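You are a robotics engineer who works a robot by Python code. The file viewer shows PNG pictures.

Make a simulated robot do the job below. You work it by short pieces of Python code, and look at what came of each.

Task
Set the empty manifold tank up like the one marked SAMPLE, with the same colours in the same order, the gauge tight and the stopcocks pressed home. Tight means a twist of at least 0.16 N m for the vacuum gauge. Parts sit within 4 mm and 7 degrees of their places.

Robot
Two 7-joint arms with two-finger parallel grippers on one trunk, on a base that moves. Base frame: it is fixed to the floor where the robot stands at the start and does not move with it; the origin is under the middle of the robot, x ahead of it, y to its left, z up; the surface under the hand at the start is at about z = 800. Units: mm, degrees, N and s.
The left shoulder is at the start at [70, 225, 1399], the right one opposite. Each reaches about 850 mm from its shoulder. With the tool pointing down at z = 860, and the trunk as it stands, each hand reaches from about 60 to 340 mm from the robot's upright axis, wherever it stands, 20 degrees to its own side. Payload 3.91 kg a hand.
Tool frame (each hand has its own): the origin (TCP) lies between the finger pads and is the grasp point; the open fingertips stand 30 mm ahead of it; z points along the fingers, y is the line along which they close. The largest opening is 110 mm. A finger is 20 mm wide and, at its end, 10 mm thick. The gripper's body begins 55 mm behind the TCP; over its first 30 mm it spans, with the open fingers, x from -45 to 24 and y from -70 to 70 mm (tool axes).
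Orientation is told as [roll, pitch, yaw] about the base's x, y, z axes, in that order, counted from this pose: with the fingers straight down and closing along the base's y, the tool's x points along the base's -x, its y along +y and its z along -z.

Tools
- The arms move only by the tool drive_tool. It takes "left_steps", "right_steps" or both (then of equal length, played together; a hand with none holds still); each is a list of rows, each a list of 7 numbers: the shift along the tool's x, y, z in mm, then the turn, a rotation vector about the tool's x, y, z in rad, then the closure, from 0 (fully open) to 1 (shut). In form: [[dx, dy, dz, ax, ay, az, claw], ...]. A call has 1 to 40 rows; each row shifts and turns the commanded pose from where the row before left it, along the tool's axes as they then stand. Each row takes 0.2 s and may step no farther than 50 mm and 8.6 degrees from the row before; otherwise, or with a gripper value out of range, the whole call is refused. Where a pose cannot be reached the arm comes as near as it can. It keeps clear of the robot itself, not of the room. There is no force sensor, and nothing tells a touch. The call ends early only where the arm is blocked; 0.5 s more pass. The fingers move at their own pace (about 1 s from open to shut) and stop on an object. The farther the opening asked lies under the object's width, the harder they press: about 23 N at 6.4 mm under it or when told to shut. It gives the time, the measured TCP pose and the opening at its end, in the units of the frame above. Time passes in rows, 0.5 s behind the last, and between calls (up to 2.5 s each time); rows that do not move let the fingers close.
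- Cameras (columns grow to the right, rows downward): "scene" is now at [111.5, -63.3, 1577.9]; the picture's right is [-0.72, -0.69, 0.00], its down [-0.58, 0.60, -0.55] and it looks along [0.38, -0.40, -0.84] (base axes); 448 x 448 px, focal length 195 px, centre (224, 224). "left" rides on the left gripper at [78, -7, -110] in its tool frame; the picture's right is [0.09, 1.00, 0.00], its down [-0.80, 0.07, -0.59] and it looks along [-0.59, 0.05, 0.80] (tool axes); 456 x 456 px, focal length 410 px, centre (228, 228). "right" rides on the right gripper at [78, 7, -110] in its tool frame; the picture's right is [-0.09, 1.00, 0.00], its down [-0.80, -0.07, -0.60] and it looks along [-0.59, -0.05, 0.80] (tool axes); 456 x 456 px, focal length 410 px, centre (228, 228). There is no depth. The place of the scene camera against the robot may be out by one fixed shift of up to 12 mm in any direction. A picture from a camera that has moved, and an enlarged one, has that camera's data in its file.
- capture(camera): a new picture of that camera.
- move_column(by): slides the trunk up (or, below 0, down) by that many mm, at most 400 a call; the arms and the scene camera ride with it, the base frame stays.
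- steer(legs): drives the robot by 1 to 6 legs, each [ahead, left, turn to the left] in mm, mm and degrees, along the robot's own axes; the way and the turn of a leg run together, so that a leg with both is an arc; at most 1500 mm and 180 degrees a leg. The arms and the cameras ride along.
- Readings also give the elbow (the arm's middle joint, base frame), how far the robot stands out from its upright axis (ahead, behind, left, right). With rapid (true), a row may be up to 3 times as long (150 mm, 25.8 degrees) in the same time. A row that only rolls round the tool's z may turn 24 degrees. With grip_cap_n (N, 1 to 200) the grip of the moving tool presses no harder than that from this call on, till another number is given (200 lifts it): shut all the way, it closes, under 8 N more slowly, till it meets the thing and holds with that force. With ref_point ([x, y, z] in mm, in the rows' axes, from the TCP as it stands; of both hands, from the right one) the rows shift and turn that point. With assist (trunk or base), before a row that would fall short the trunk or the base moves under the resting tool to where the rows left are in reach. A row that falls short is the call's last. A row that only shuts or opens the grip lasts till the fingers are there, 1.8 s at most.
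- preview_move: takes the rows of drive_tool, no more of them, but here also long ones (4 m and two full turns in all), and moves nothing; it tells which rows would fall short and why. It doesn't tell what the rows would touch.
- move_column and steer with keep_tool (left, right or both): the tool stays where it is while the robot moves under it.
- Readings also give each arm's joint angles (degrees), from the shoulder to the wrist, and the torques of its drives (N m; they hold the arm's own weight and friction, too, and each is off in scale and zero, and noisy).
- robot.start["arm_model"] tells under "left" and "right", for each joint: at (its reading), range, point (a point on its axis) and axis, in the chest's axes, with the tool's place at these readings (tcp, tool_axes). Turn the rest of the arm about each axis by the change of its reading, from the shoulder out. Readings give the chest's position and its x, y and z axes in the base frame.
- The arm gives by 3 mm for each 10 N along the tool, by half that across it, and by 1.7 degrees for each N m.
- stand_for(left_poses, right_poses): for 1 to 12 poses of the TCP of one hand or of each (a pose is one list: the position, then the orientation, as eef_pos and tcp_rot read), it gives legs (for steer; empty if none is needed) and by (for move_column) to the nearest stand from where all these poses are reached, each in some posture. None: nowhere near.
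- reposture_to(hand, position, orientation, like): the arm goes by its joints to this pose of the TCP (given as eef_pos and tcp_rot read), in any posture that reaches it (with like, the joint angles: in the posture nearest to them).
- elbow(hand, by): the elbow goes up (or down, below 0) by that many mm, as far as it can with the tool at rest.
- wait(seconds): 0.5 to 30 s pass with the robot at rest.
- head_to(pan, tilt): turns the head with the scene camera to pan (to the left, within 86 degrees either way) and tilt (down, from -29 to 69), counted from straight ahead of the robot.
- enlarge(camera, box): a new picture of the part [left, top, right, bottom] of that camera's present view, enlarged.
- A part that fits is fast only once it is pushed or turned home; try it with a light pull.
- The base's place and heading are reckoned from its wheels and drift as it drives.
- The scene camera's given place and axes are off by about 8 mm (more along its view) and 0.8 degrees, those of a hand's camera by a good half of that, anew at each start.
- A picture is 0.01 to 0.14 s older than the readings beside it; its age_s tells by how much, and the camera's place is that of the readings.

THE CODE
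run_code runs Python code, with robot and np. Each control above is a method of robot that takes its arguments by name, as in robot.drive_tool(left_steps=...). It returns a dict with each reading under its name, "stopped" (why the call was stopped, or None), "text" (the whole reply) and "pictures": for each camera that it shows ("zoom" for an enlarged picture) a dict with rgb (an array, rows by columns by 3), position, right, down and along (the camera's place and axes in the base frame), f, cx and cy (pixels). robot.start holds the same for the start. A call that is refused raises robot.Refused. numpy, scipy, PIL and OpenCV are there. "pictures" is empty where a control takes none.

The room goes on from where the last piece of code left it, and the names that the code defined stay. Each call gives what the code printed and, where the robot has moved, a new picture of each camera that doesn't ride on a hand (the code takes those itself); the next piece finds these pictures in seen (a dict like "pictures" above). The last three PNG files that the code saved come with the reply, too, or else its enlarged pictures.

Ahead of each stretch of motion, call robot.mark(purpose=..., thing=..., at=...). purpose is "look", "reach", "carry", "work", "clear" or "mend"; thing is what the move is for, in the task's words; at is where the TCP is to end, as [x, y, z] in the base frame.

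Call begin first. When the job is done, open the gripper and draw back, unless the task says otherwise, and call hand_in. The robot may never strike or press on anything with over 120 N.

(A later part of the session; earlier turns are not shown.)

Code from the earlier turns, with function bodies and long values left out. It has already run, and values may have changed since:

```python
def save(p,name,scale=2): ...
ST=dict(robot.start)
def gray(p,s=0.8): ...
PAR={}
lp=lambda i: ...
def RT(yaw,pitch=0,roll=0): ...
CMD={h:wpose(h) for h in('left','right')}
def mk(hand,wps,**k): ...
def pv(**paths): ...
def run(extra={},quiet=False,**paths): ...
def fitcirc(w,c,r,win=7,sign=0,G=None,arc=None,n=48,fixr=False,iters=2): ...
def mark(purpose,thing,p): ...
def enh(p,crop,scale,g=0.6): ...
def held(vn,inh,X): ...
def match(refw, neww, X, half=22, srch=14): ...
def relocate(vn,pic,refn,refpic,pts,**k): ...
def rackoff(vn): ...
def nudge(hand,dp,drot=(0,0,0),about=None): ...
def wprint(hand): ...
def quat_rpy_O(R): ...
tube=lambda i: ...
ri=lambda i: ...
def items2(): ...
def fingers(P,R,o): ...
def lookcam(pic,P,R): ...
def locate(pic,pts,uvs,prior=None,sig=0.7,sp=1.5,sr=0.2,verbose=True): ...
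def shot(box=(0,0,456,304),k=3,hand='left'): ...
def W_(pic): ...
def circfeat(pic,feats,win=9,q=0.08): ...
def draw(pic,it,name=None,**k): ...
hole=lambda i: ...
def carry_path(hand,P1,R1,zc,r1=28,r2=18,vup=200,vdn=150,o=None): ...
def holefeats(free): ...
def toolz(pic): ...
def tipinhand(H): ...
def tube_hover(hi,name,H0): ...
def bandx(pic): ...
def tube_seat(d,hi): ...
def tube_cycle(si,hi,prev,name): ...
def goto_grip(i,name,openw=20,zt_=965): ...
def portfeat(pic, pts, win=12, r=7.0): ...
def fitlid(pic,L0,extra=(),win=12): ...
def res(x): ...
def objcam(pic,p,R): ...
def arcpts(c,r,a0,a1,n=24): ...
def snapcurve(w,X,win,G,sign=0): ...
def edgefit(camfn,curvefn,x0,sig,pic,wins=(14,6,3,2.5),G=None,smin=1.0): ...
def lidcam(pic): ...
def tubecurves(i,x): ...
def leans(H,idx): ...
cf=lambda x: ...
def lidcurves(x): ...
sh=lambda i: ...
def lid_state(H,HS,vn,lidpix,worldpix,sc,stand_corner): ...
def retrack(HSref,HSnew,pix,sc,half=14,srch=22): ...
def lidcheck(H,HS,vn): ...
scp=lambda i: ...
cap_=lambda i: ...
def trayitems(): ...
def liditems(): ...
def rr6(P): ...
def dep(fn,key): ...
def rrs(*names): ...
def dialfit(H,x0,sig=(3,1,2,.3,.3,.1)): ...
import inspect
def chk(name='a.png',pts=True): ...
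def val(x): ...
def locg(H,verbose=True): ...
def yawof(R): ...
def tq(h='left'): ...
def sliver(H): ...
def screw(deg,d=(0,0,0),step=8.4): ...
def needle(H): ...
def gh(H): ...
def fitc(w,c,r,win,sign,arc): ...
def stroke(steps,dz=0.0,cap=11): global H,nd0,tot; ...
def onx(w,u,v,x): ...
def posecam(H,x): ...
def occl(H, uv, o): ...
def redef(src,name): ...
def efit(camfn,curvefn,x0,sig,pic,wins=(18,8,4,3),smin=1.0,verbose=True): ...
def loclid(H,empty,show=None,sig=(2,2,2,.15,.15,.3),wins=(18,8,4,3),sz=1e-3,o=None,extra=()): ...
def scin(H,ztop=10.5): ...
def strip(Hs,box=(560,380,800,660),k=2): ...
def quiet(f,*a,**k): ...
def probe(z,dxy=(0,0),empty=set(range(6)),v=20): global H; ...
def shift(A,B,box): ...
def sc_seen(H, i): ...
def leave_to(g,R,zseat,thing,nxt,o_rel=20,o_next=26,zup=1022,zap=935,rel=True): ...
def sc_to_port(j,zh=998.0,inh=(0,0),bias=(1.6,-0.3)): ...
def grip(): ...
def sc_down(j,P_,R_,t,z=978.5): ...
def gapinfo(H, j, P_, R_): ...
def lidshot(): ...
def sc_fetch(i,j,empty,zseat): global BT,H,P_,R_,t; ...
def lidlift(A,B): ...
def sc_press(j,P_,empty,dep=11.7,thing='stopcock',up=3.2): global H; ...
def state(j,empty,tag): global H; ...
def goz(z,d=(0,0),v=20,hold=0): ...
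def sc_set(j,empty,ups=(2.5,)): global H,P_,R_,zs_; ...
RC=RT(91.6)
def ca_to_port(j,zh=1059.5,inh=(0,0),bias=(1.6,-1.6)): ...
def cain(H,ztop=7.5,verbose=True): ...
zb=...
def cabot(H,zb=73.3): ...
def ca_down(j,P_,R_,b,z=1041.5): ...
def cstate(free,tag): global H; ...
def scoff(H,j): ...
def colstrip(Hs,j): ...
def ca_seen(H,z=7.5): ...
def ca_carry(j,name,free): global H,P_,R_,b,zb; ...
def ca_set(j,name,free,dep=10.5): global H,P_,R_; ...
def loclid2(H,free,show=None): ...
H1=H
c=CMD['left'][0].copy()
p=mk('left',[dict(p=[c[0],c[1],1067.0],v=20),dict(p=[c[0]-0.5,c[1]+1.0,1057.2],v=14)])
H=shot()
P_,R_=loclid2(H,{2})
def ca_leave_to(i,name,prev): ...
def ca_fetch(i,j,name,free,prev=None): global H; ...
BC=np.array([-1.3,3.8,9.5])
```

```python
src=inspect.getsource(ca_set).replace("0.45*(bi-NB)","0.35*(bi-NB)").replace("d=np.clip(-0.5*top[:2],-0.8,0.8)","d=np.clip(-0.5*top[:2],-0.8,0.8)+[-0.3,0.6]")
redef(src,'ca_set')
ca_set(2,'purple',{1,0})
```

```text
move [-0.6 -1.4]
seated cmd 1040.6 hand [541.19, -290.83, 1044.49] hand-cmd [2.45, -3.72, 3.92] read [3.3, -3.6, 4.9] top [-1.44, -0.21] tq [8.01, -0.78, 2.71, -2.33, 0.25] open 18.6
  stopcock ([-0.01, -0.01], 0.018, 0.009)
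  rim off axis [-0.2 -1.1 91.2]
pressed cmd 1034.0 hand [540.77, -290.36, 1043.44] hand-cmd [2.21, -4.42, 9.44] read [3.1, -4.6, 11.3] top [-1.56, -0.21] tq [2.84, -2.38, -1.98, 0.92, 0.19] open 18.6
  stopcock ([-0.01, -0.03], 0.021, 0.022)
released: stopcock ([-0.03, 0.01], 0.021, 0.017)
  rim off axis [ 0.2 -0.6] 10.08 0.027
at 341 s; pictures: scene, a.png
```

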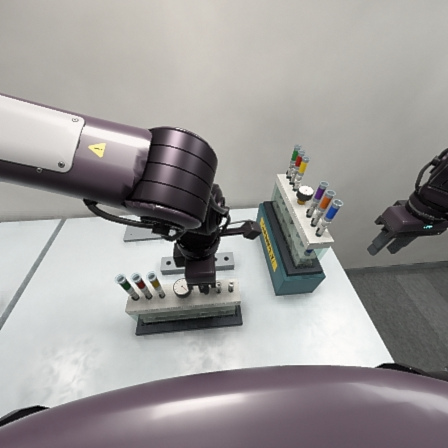

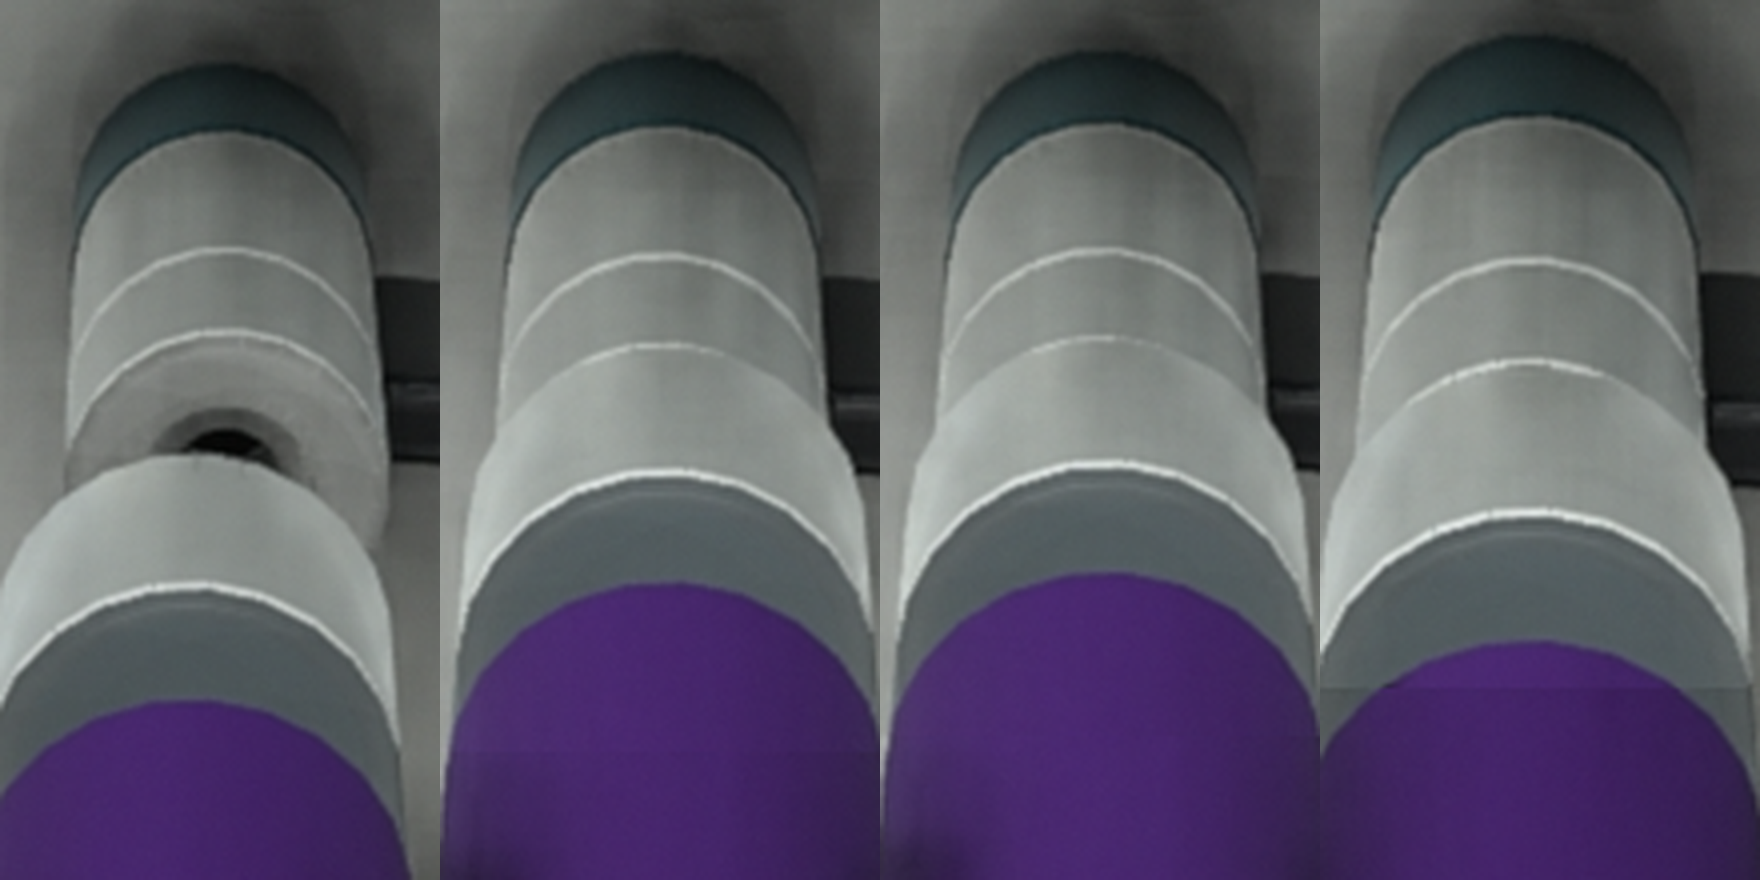

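```python
BC=np.array([-1.2,3.8,9.8])
ca_fetch(3,1,'orange',{0})
```

```text
16 rows: every row is in reach
left [ 882.8 -116.9  886.5] [ 0.2  0.  91.6] open 33.7 q [98.0, 5.3, -138.1, 38.9, -62.5, 40.9, -138.4] tq [23.76, 0.14, 3.3, -5.29, 0.01, -0.04, 0.01]
   off from aim [ 0.7 -2.1 -1. ] [-0.01, 0.2, 0.01] t 344.9
  cartridge rim in tool: x 1.27 y -0.85 r 9.73 q 0.034
left [ 884.  -118.1  886.4] [ 0.2  0.  91.6] open 33.7 q [97.9, 5.2, -138.2, 38.7, -62.4, 41.0, -138.3] tq [23.19, -0.24, 2.86, -5.56, 0.08, -0.02, 0.01]
   off from aim [ 0.9 -3.3 -1.1] [-0.01, 0.2, 0.01] t 345.3
left [ 884.  -117.7  885.6] [ 0.2 -0.1 91.6] open 19.1 q [97.7, 4.9, -138.5, 38.1, -62.4, 41.3, -138.4] tq [23.27, 0.55, 2.84, -5.46, 0.0, 0.02, -0.01]
   off from aim [ 0.9 -2.9 -1.9] [0.09, 0.2, 0.01] t 346.3
  rim [ 0.5  0.1 -7.2] zb 72.2
15 rows: every row is in reach
left [ 542.2 -320.1 1056.3] [-0.1 -0.1 90.8] open 19.1 q [132.3, 13.9, -101.5, 121.2, -66.5, 34.1, -69.4] tq [12.18, 2.57, 6.13, -4.74, -0.03, -0.01, -0.02]
   off from aim [ 2.7 -5.2 -1.7] [0.1, -0.1, 0.51] t 350.3
  edge px [0.08, 0.16, 0.11]
  vs reading [-1.41, -0.14, 0.14, 0.15, 0.05, -0.14, -0.0] sd [0.18, 0.18, 0.37] hand [540.81, -320.28, 1056.44]
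  bottom x -0.37 y -0.39 r 7.89 q 0.014
  off [-0.1 -0.8 13. ] bias [ 1.3 -5.3 -1.5] stopcock ([-0.01, -0.0], 0.022, 0.016)
at 350 s; pictures: scene, b.png, a.png
```

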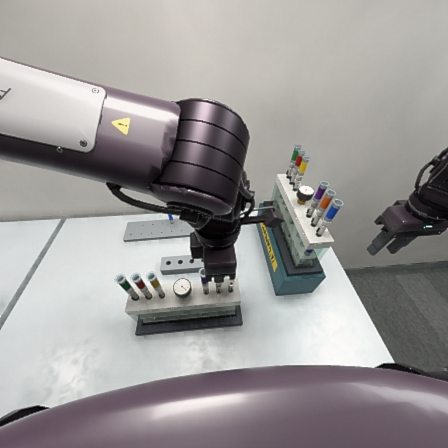

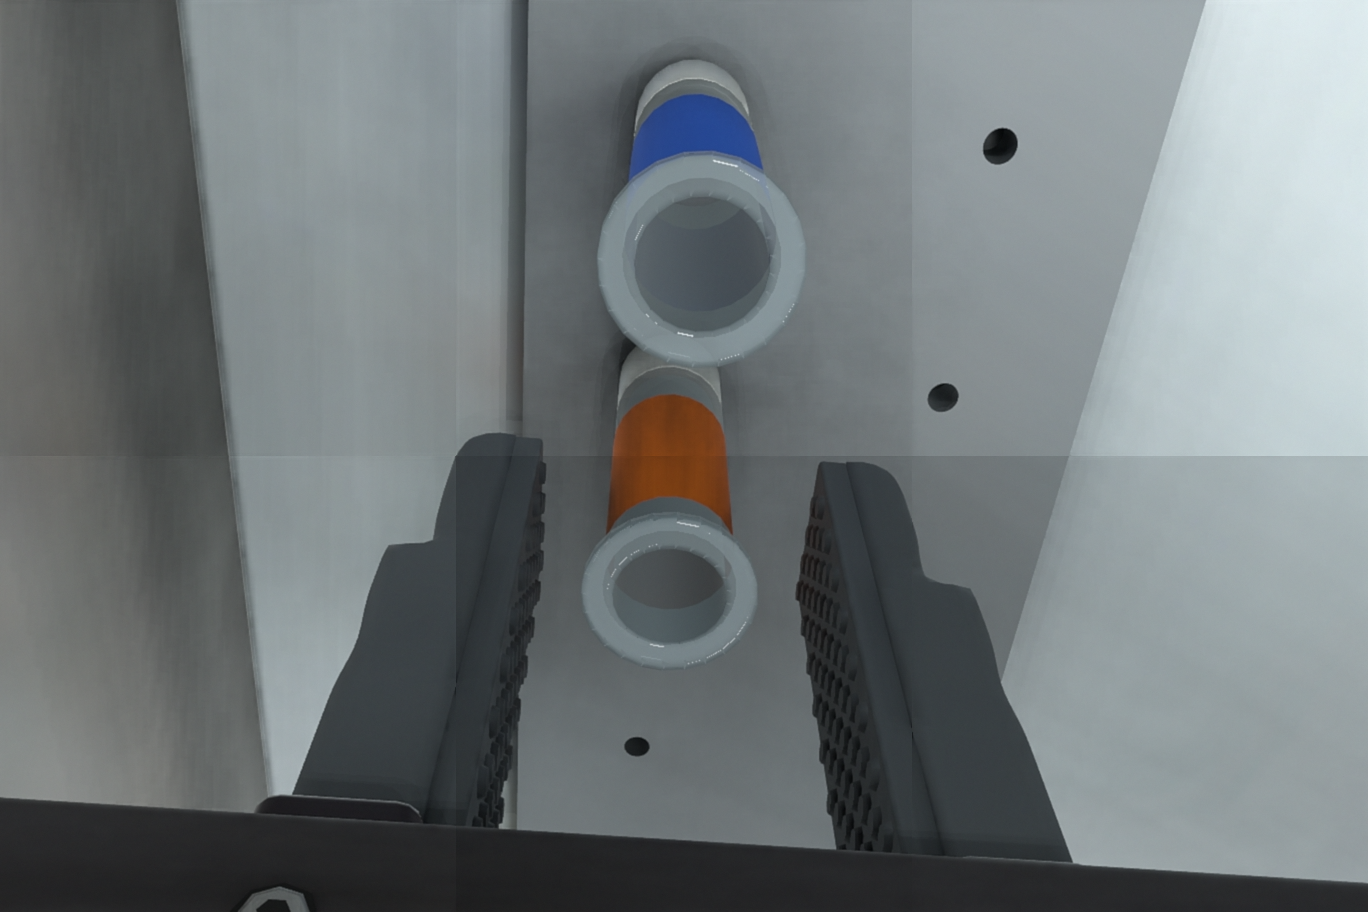

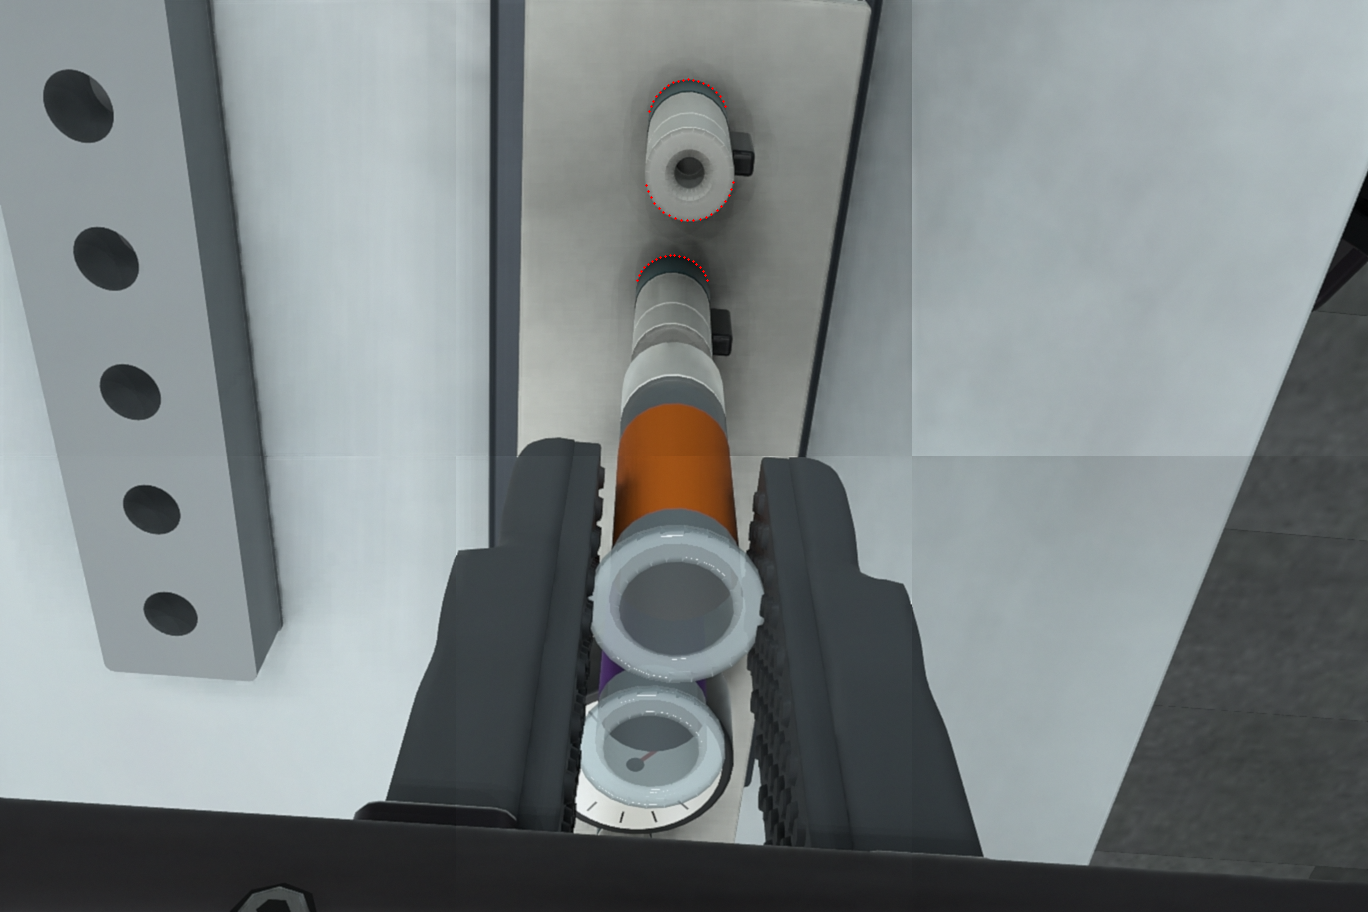

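```python
NB=np.array([1.7,-3.7])
ca_set(1,'orange',{0})
```

```text
move [0.  0.2]
seated cmd 1040.3 hand [540.26, -320.0, 1043.65] hand-cmd [0.75, -5.25, 3.37] read [1.9, -4.7, 3.8] top [-1.05, -0.11] tq [8.18, 0.9, 2.47, -1.73, 0.17] open 19.2
  stopcock ([-0.03, -0.01], 0.019, 0.015)
  rim off axis [-1.2 -1.  90.7]
pressed cmd 1033.1 hand [541.43, -318.98, 1037.81] hand-cmd [1.63, -5.32, 4.67] read [2.2, -5.0, 5.5] top [-1.32, -0.61] tq [7.67, 0.73, 2.02, -1.05, 0.05] open 18.9
  stopcock ([-0.01, -0.01], 0.026, 0.012)
released: stopcock ([-0.02, 0.01], 0.02, 0.018)
  rim off axis [-0.   0.1] 9.93 0.032
at 353 s; pictures: scene, a.png
```

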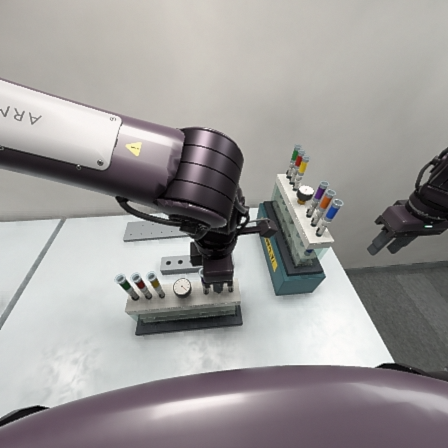

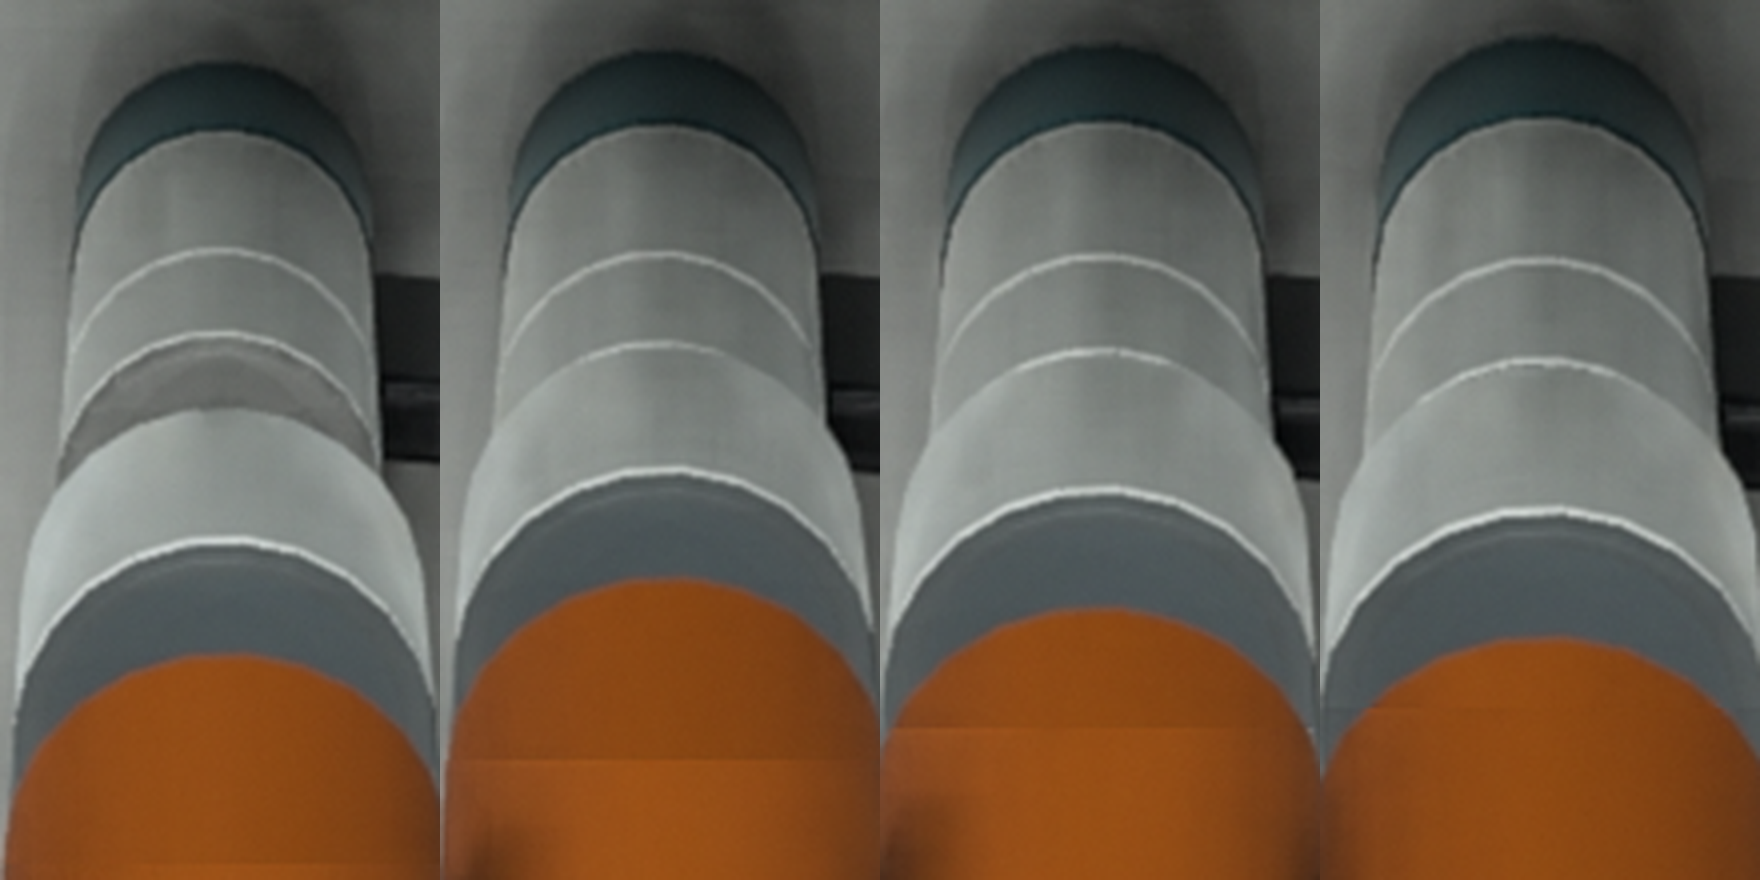

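```python
def toppress(j,name,free,nb):
    global H,P_,R_
    X=lp(j)(PAR);c=np.array([X[0]-nb[0],X[1]-nb[1],1076.0])
    mark('work',name+' cartridge',[X[0],X[1],1069.7])
    p=mk('left',[dict(p=c,v=120)]);p.append((c,p[-1][1],11));r=run(left=p,quiet=True)
    H=shot();P_,R_=quiet(loclid2,H,free);print('above: hand-port',(P_-X).round(2),'bias',(P_-c).round(2));H1=H
    assert np.abs((P_-X)[:2]).max()<2.5
    p=mk('left',[dict(p=[c[0],c[1],1069.0],v=20),dict(p=[c[0]-0.5,c[1]+1.0,1059.2],v=14)]);r=run(left=p)
    H=shot();P_,R_=quiet(loclid2,H,free);print('pressed: hand-port',(P_-X).round(2),'bias',(P_-CMD['left'][0]).round(2),'stopcock',scoff(H,j))
    colstrip((H1,H),j).save('a.png')
print(P_-CMD['left'][0])
HELDBOX=[(-11,11,30,40),(-8,8,30,100)]
toppress(1,'orange',{0},(1.0,-4.0))
```

```text
[ 1.1 -3.7 -2.6]
above: hand-port [  0.1   0.1 129.1] bias [ 1.1 -3.9 -1.1]
left [ 542.5 -317.9 1070.4] [-0.3  0.5 90.6] open 10.9 q [133.6, 14.9, -101.1, 120.9, -66.7, 35.7, -70.2] tq [4.04, -1.66, -0.78, 0.81, 0.22, -0.04, -0.04]
   off from aim [ 2.6 -4.1 11.2] [-0.5, -0.3, 0.31] t 356.6
pressed: hand-port [ -0.6  -0.1 123.6] bias [ 0.9 -5.1 10.2] stopcock ([-0.03, 0.02], 0.016, 0.02)
at 357 s; pictures: scene, a.png
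```

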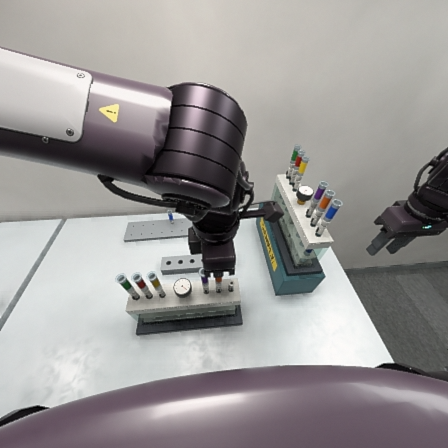

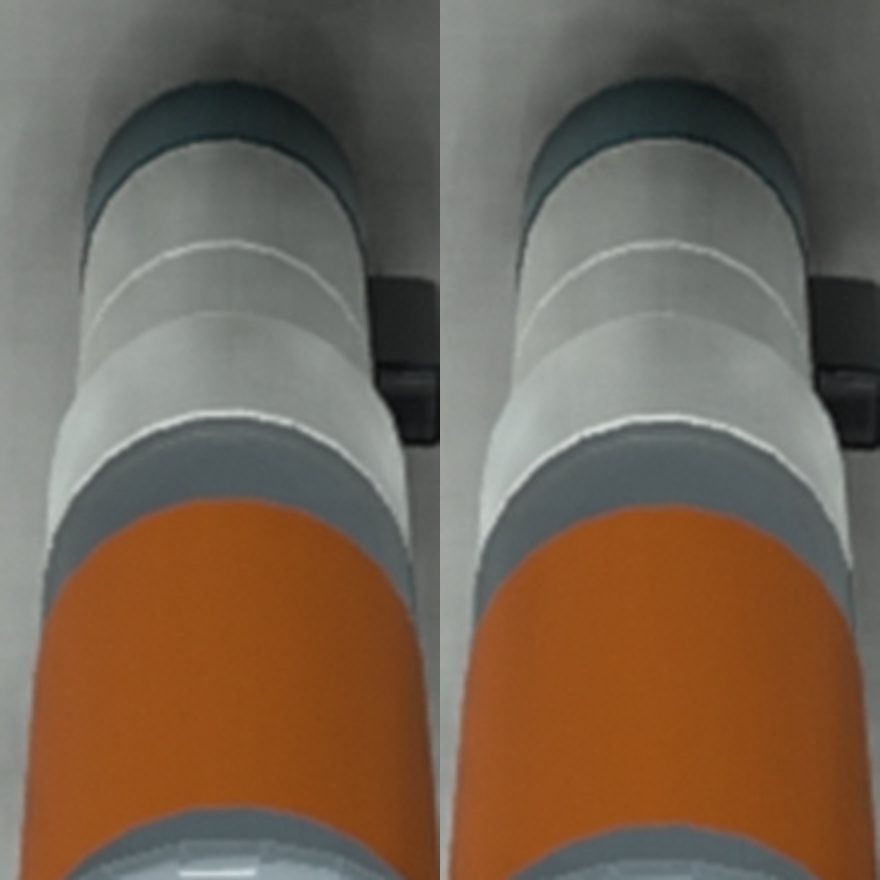

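```python
HELDBOX=[(-11,11,4,10),(-8,8,8,76)]
redef(inspect.getsource(ca_leave_to).replace("[0.9,-1.9,14.5]","[0.4,-1.3,13.0]"),'ca_leave_to')
BC=np.array([-0.8,3.3,10.5])
ca_fetch(4,0,'blue',set(),'top')
```

```text
17 rows: every row is in reach
left [ 886.4 -157.8  886. ] [ 0.1  0.  91.7] open 33.6 q [98.0, -0.5, -142.0, 37.1, -59.3, 44.9, -132.0] tq [23.69, 0.63, 2.63, -5.81, -0.01, -0.05, 0.03]
   off from aim [ 2.8 -4.8 -2.2] [-0.0, 0.1, 0.11] t 360.9
  cartridge rim in tool: x -1.75 y 0.40 r 9.89 q 0.046
left [ 886.3 -157.8  885.8] [ 0.2 -0.1 91.7] open 18.7 q [98.0, -0.5, -142.1, 37.1, -59.3, 45.0, -132.0] tq [23.29, 0.43, 2.43, -6.14, 0.02, 0.05, -0.03]
   off from aim [ 2.7 -4.7 -2.4] [0.09, 0.2, 0.11] t 361.7
  rim [-1.1  0.1 -7.3] zb 72.3
15 rows: every row is in reach
left [ 539.1 -350.7 1056.4] [ 0.2  0.2 90.2] open 18.7 q [130.5, 8.6, -99.6, 116.6, -67.2, 33.9, -68.5] tq [12.71, 3.7, 6.77, -4.76, -0.06, 0.03, -0.06]
   off from aim [-0.6 -4.2 -1.7] [-0.2, 0.2, -0.09] t 365.9
  edge px [0.1]
  vs reading [-0.48, 1.25, 0.28, 0.01, 0.01, 0.0, -0.0] sd [0.31, 0.45, 1.14] hand [538.6, -349.48, 1056.68]
  bottom x -2.60 y 0.13 r 7.78 q 0.018
  off [-3.4  1.6 13.1] bias [-1.1 -2.9 -1.4] stopcock ([-0.0, 0.09], 0.013, 0.015)
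at 366 s; pictures: scene, b.png, a.png
```

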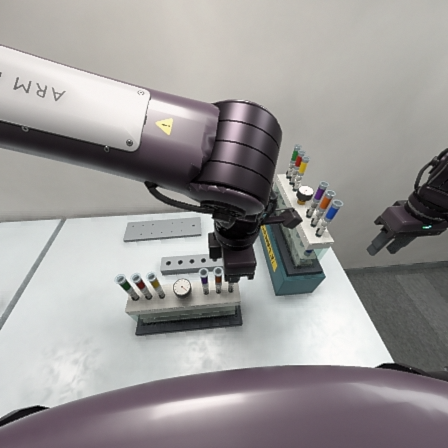

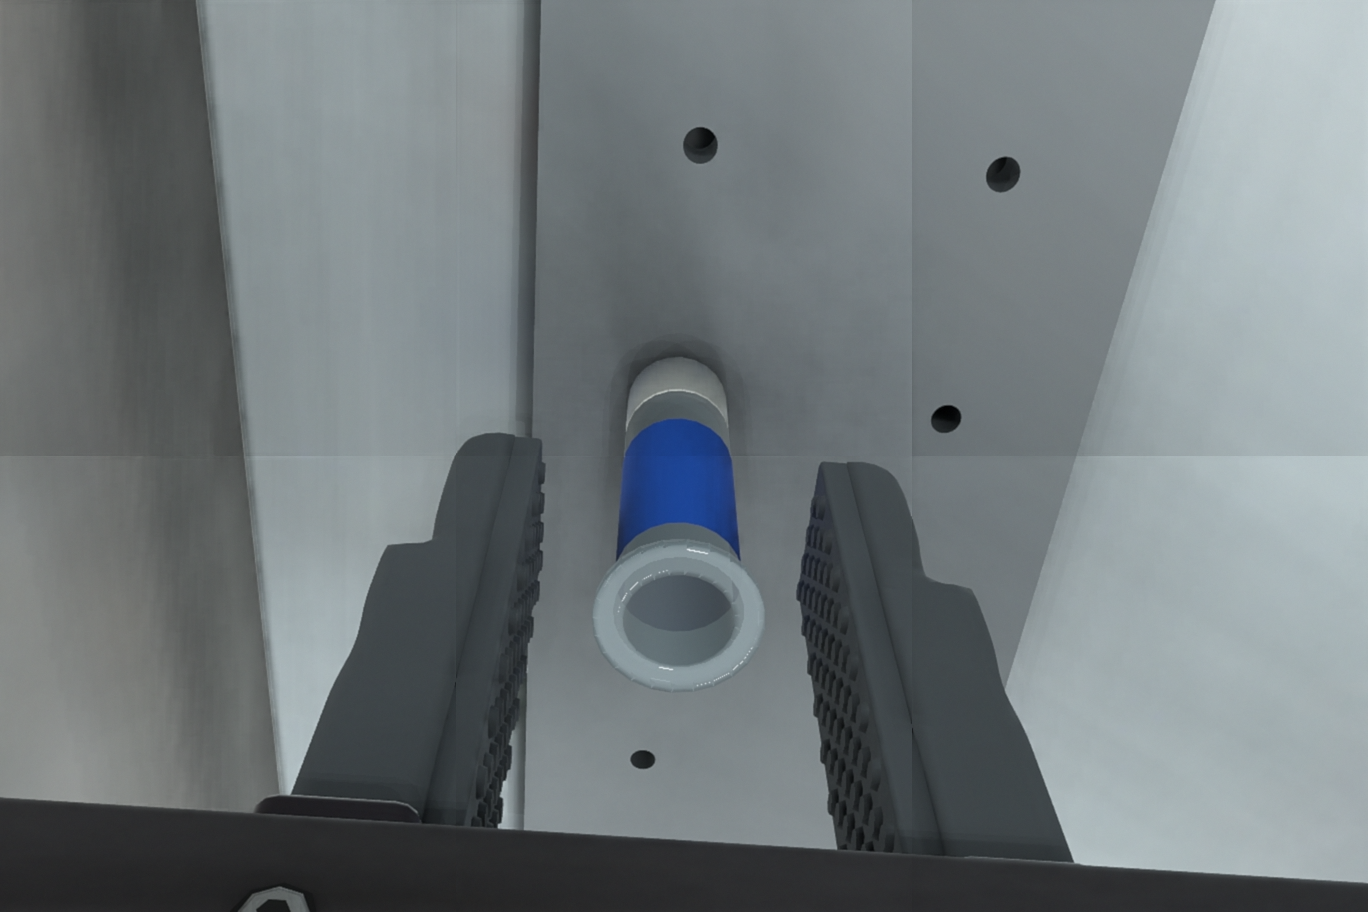

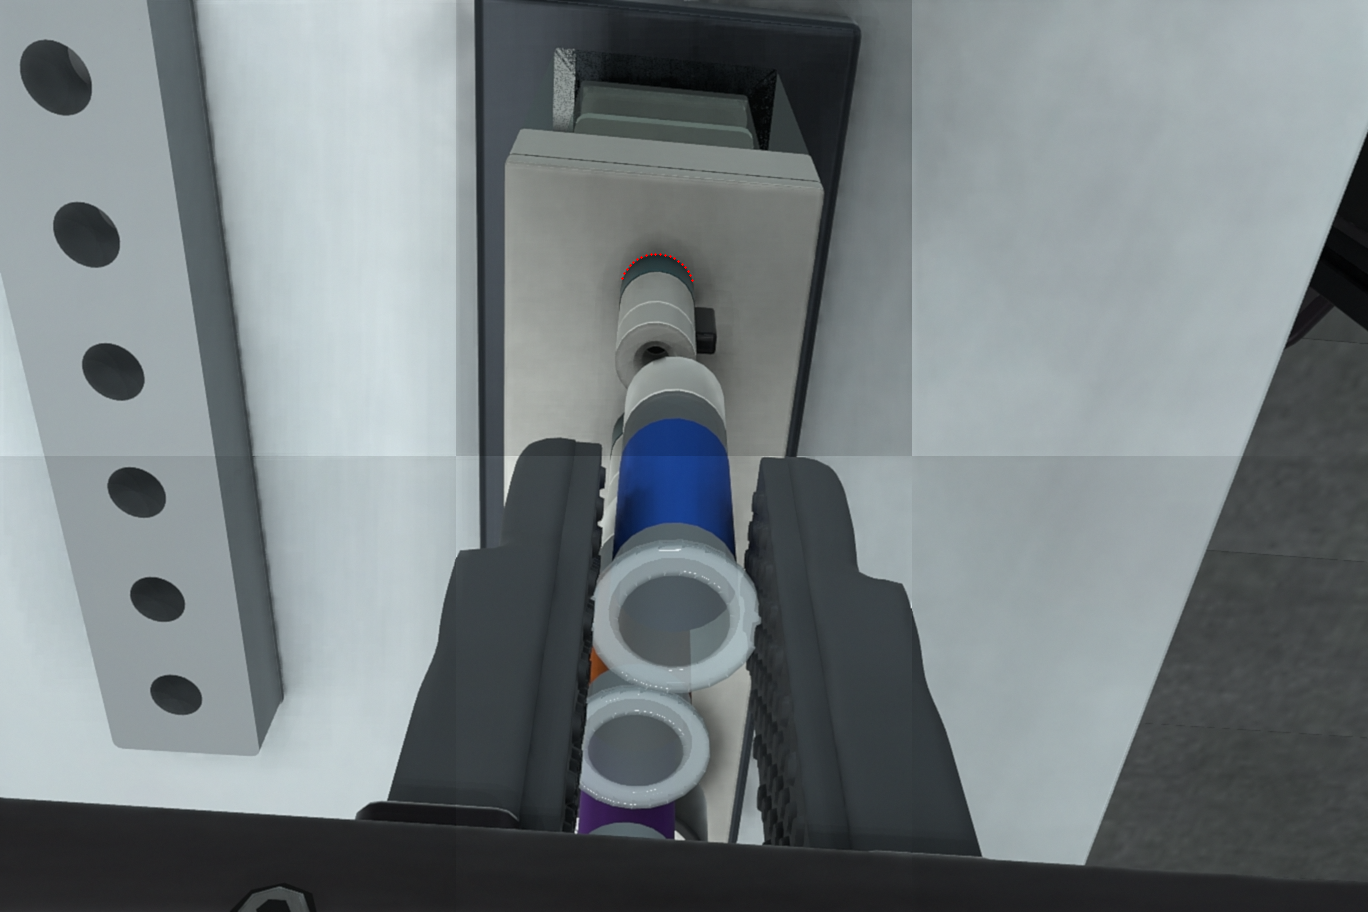

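```python
NB=np.array([1.0,-3.7])
redef(inspect.getsource(ca_set).replace("c+[0,0,-3]","c+[0,0,-1.5]"),'ca_set')
ca_set(0,'blue',set())
```

```text
move [ 2.6 -1.4]
seated cmd 1040.4 hand [545.78, -352.78, 1047.04] hand-cmd [3.49, -4.85, 6.62] read [3.3, -5.8, 6.6] top [1.39, 0.73] tq [8.09, 0.53, 2.4, -2.2, 0.24] open 18.7
  stopcock ([0.29, 1.35], 0.262, 0.352)
  rim off axis [ 4.1 -2.2 93.9]
at 367 s; pictures: scene, a.png
```

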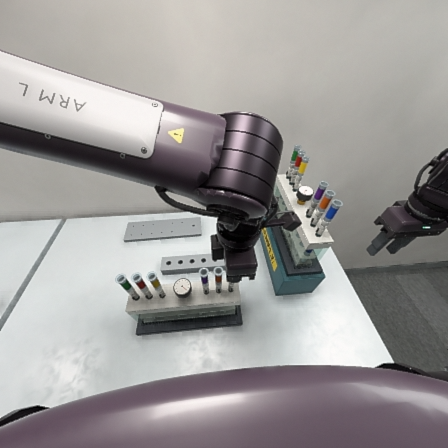

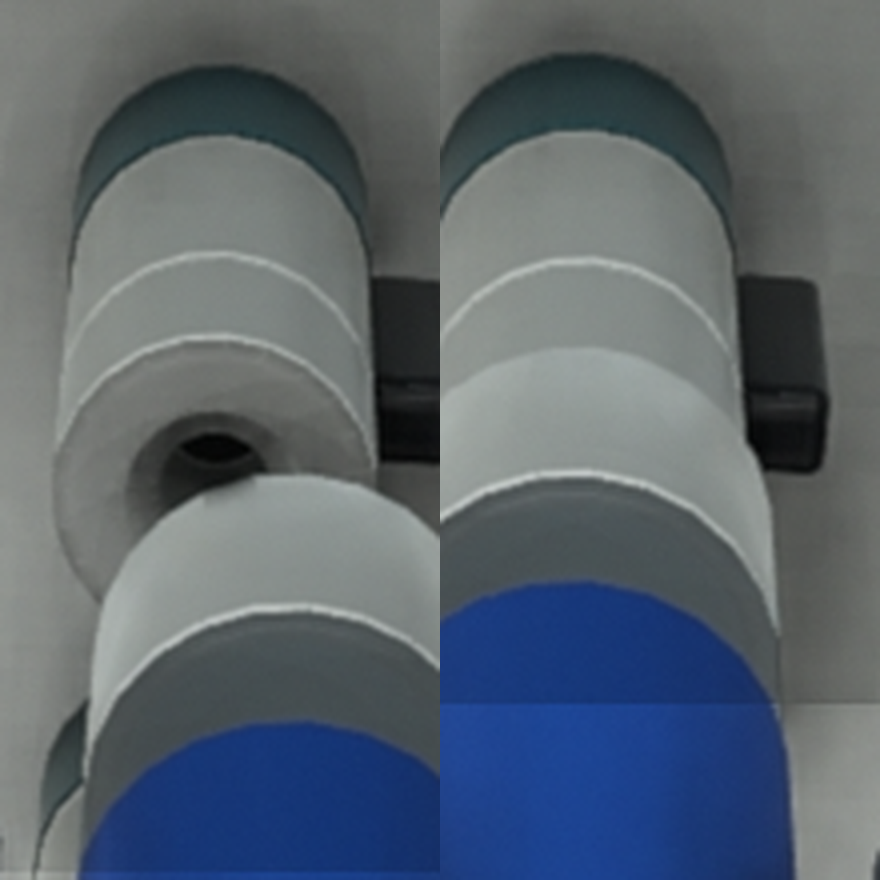

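```python
def reloc(H,free,guess):
    H['wr']=H.get('wr',H['w0']);H['w0']=(np.array(guess,float),H['wr'][1]);return loclid2(H,free,'b.png')
print(H['w0'][0],CMD['left'][0])
Pa,Ra=reloc(H,set(),[541.8,-351.0,1043.8]);print(scoff(H,0),Pa-CMD['left'][0]);cabot(H,zb)
s=ca_seen(H,zb-65.8)
print('rim off axis',Pa+Ra@[s[0],s[1],zb-65]-lp(0)(PAR))
```

```text
[ 545.5 -353.7 1047. ] [ 542.3 -347.9 1040.4]
  edge px [0.16]
  vs reading [0.2, -0.91, 0.19, -0.01, -0.0, -0.0, -0.0] sd [0.28, 0.46, 1.15] hand [542.0, -351.91, 1043.99]
([-0.03, 0.07], 0.026, 0.021) [-0.3 -4.   3.6]
  bottom x 0.63 y 0.49 r 6.60 q 0.024
  cartridge rim in tool: x -1.84 y 0.09 r 10.01 q 0.022
rim off axis [ 0.4 -1.3 90.8]
at 367 s; pictures: b.png
```

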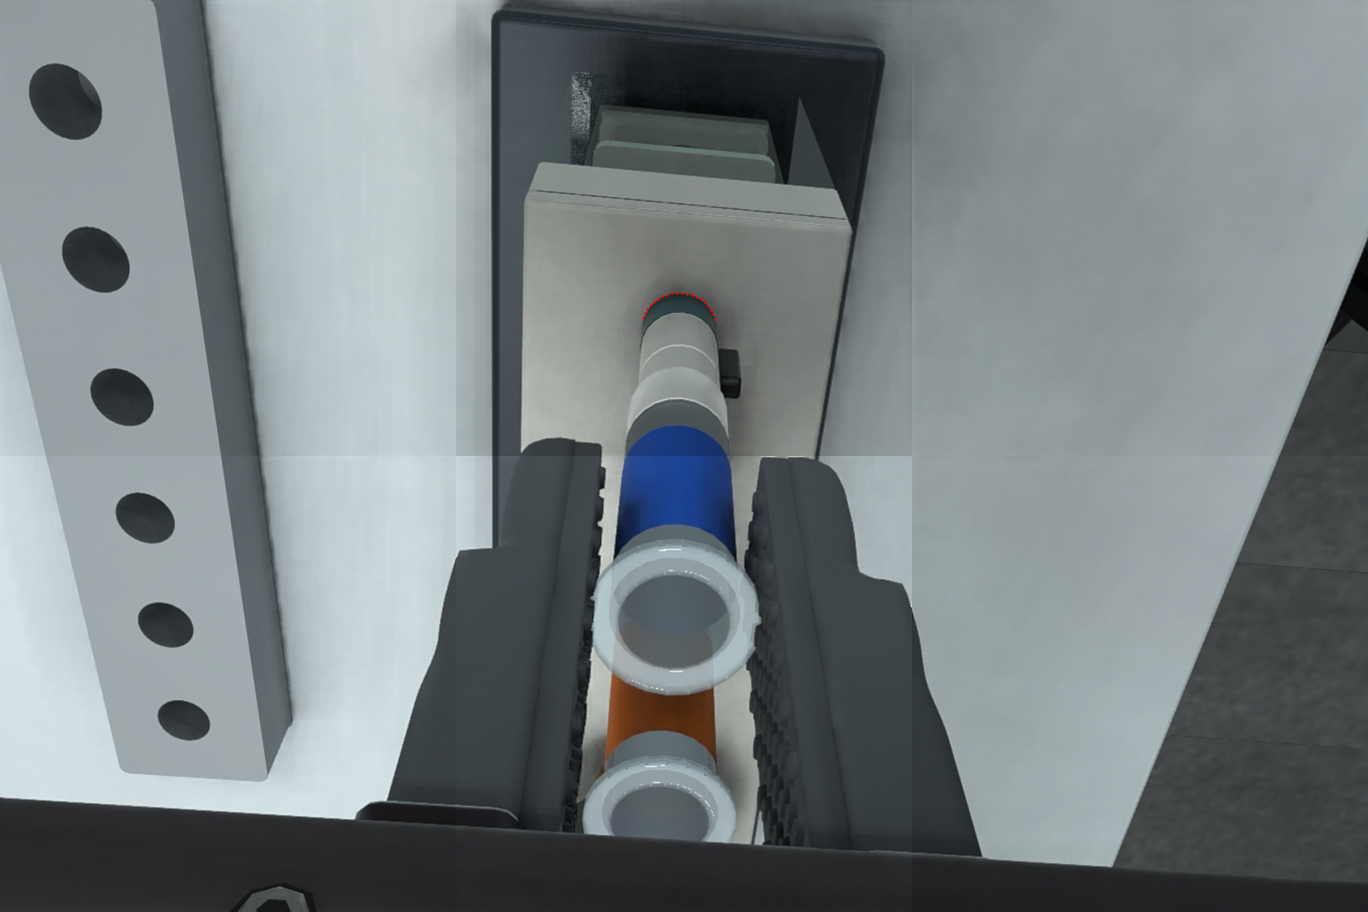

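```python
mark('work','blue cartridge',Pa)
Ha=H
goz(1033.4,d=(-0.5,1.2),v=14)
H=shot();Pb,Rb=reloc(H,set(),[541.7,-351.3,1043.8]);Hb=H;print(scoff(H,0),Pb-CMD['left'][0],H['wr'][0]-CMD['left'][0],ST['left_joint torques'],ST['left_opening']);s=ca_seen(H,zb-65.8)
colstrip((Ha,Hb),0).save('a.png')
```

```text
edge px [0.11]
  vs reading [0.52, -1.24, 0.03, -0.01, -0.01, -0.0, -0.0] sd [0.28, 0.46, 1.13] hand [542.22, -352.54, 1043.83]
([-0.01, 0.06], 0.017, 0.025) [ 0.4 -5.8 10.4] [ 2.3 -6.7 11.9] [4.65, -1.3, -1.37, 0.49, 0.18, -0.53, 0.0] 18.7
  cartridge rim in tool: x -2.89 y 0.15 r 10.08 q 0.033
at 368 s; pictures: scene, b.png, a.png
```

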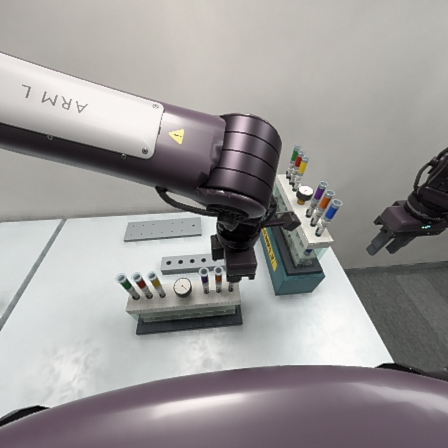

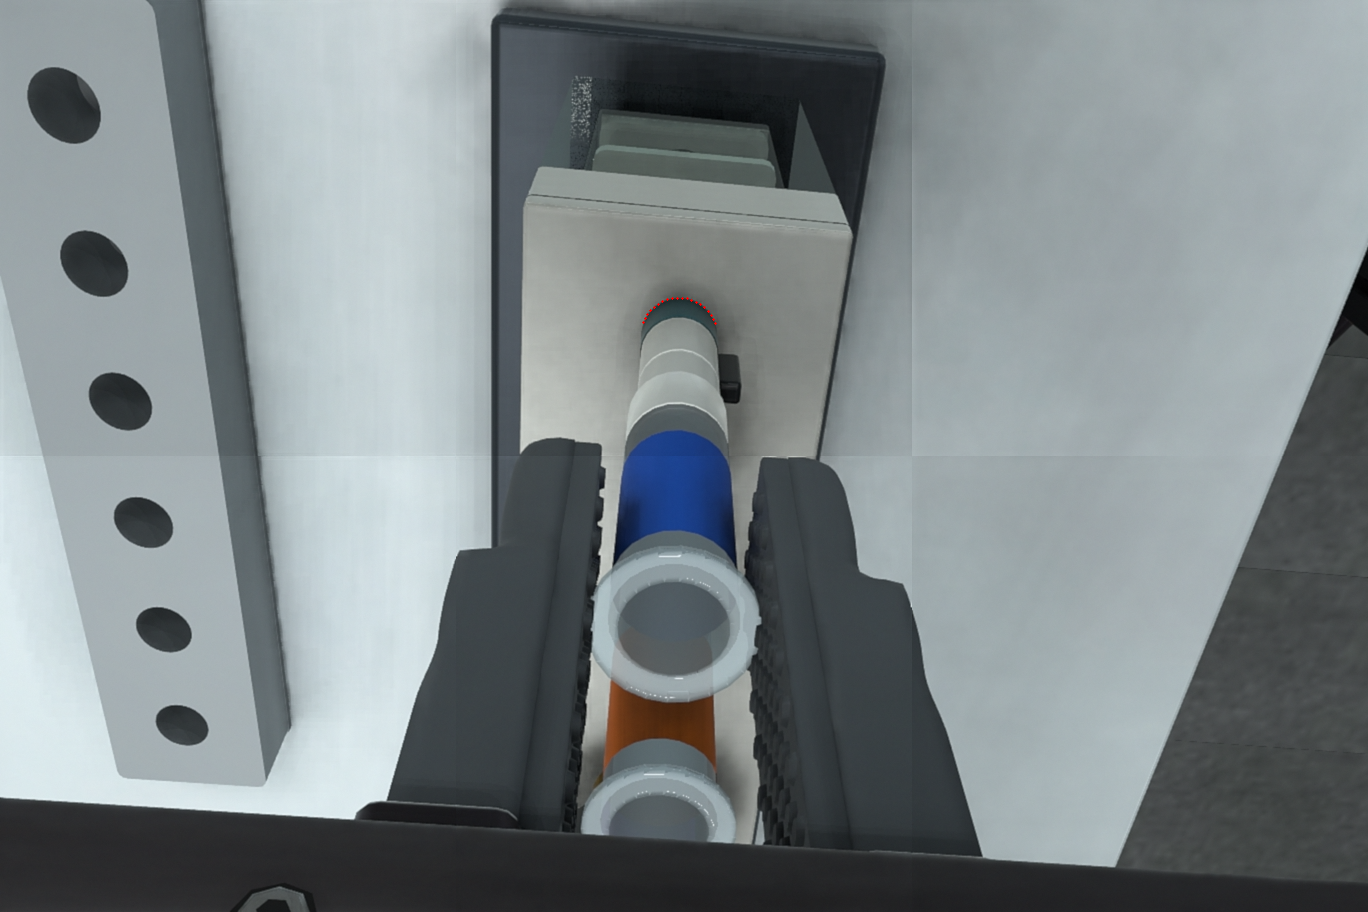

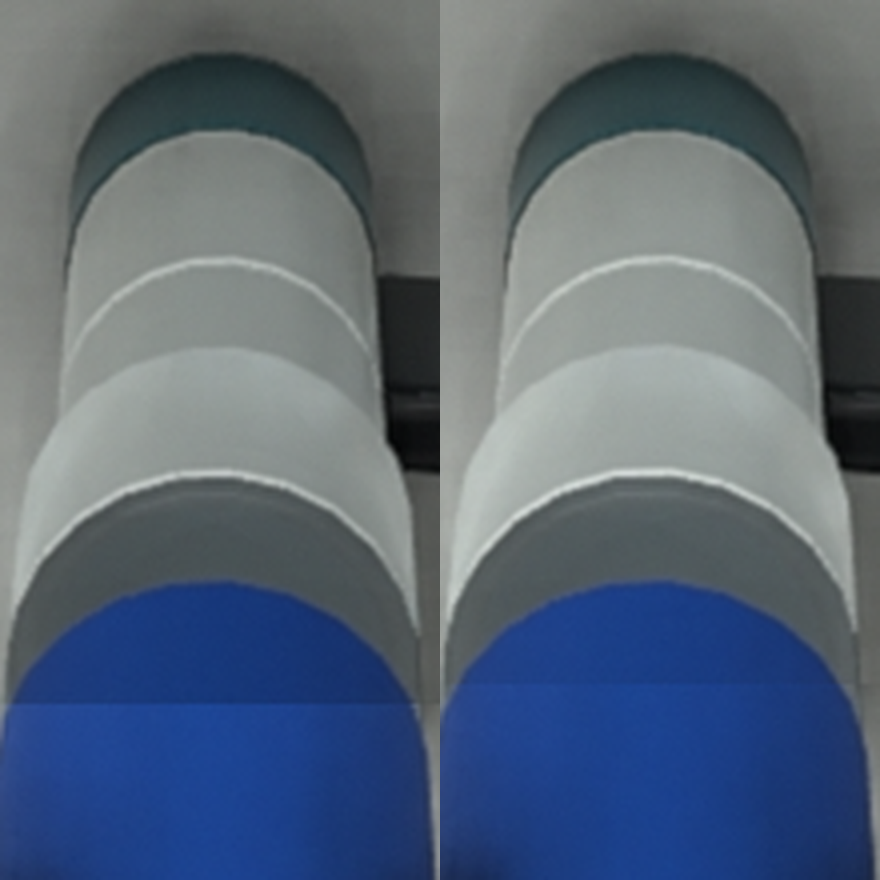

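```python
mark('clear','blue cartridge',[650,-30,1125])
r=run(left=[(*CMD['left'],34)])
HELDBOX=[]
H=shot();P_,R_=reloc(H,set(),H['w0'][0]+[-1.3,0.3,-0.3]);print('released: stopcock',scoff(H,0));Hr=H
c,r_,q=fitcirc(W_(H),lp(0)(PAR)+[0,0,91.2],10.15,12,0,gray(H),arc=(0,180),iters=3);print('  rim off axis',(c-lp(0)(PAR))[:2].round(2),round(r_,2),round(q,3))
colstrip((Hb,Hr),0).save('a.png')
P0=CMD['left'][0]
p=mk('left',[dict(p=[P0[0],P0[1],1110],r=25,v=170),dict(p=[620,-250,1125],r=50,o=60),dict(p=[660,-20,1125],o=90,R=RT(110))],vmax=220)
print(np.array([q[0] for q in p]));tt=pv(left=p)
```

```text
left [ 543.  -351.8 1031.4] [ 0.1  0.  90.6] open 33.7 q [127.8, 7.1, -101.8, 116.5, -65.9, 30.2, -67.8] tq [13.0, 4.35, 6.82, -4.13, 0.05, 0.05, 0.02]
   off from aim [ 1.2 -5.  -2. ] [-0.0, 0.1, 0.31] t 368.9
  edge px [0.19, 1.88, 0.28]
  vs reading [0.74, -0.33, 1.24, 0.04, -0.01, 0.75, -0.0] sd [0.25, 0.19, 0.44] hand [542.41, -351.81, 1032.34]
released: stopcock ([-0.03, 0.1], 0.018, 0.016)
  rim off axis [-0.5  0.8] 10.19 0.032
[[ 541.8 -346.7 1042.9]
 [ 541.8 -346.7 1069.2]
 [ 543.8 -344.2 1100.2]
 [ 564.  -319.2 1114.3]
 [ 589.5 -287.7 1119.1]
 [ 611.4 -253.6 1123. ]
 [ 625.4 -215.5 1124.9]
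 [ 633.  -175.4 1125. ]
 [ 640.  -135.2 1125. ]
 [ 647.   -95.  1125. ]
 [ 653.8  -55.7 1125. ]
 [ 658.4  -29.4 1125. ]
 [ 660.   -20.  1125. ]]
13 rows: every row is in reach
at 369 s; pictures: scene, b.png, a.png
```

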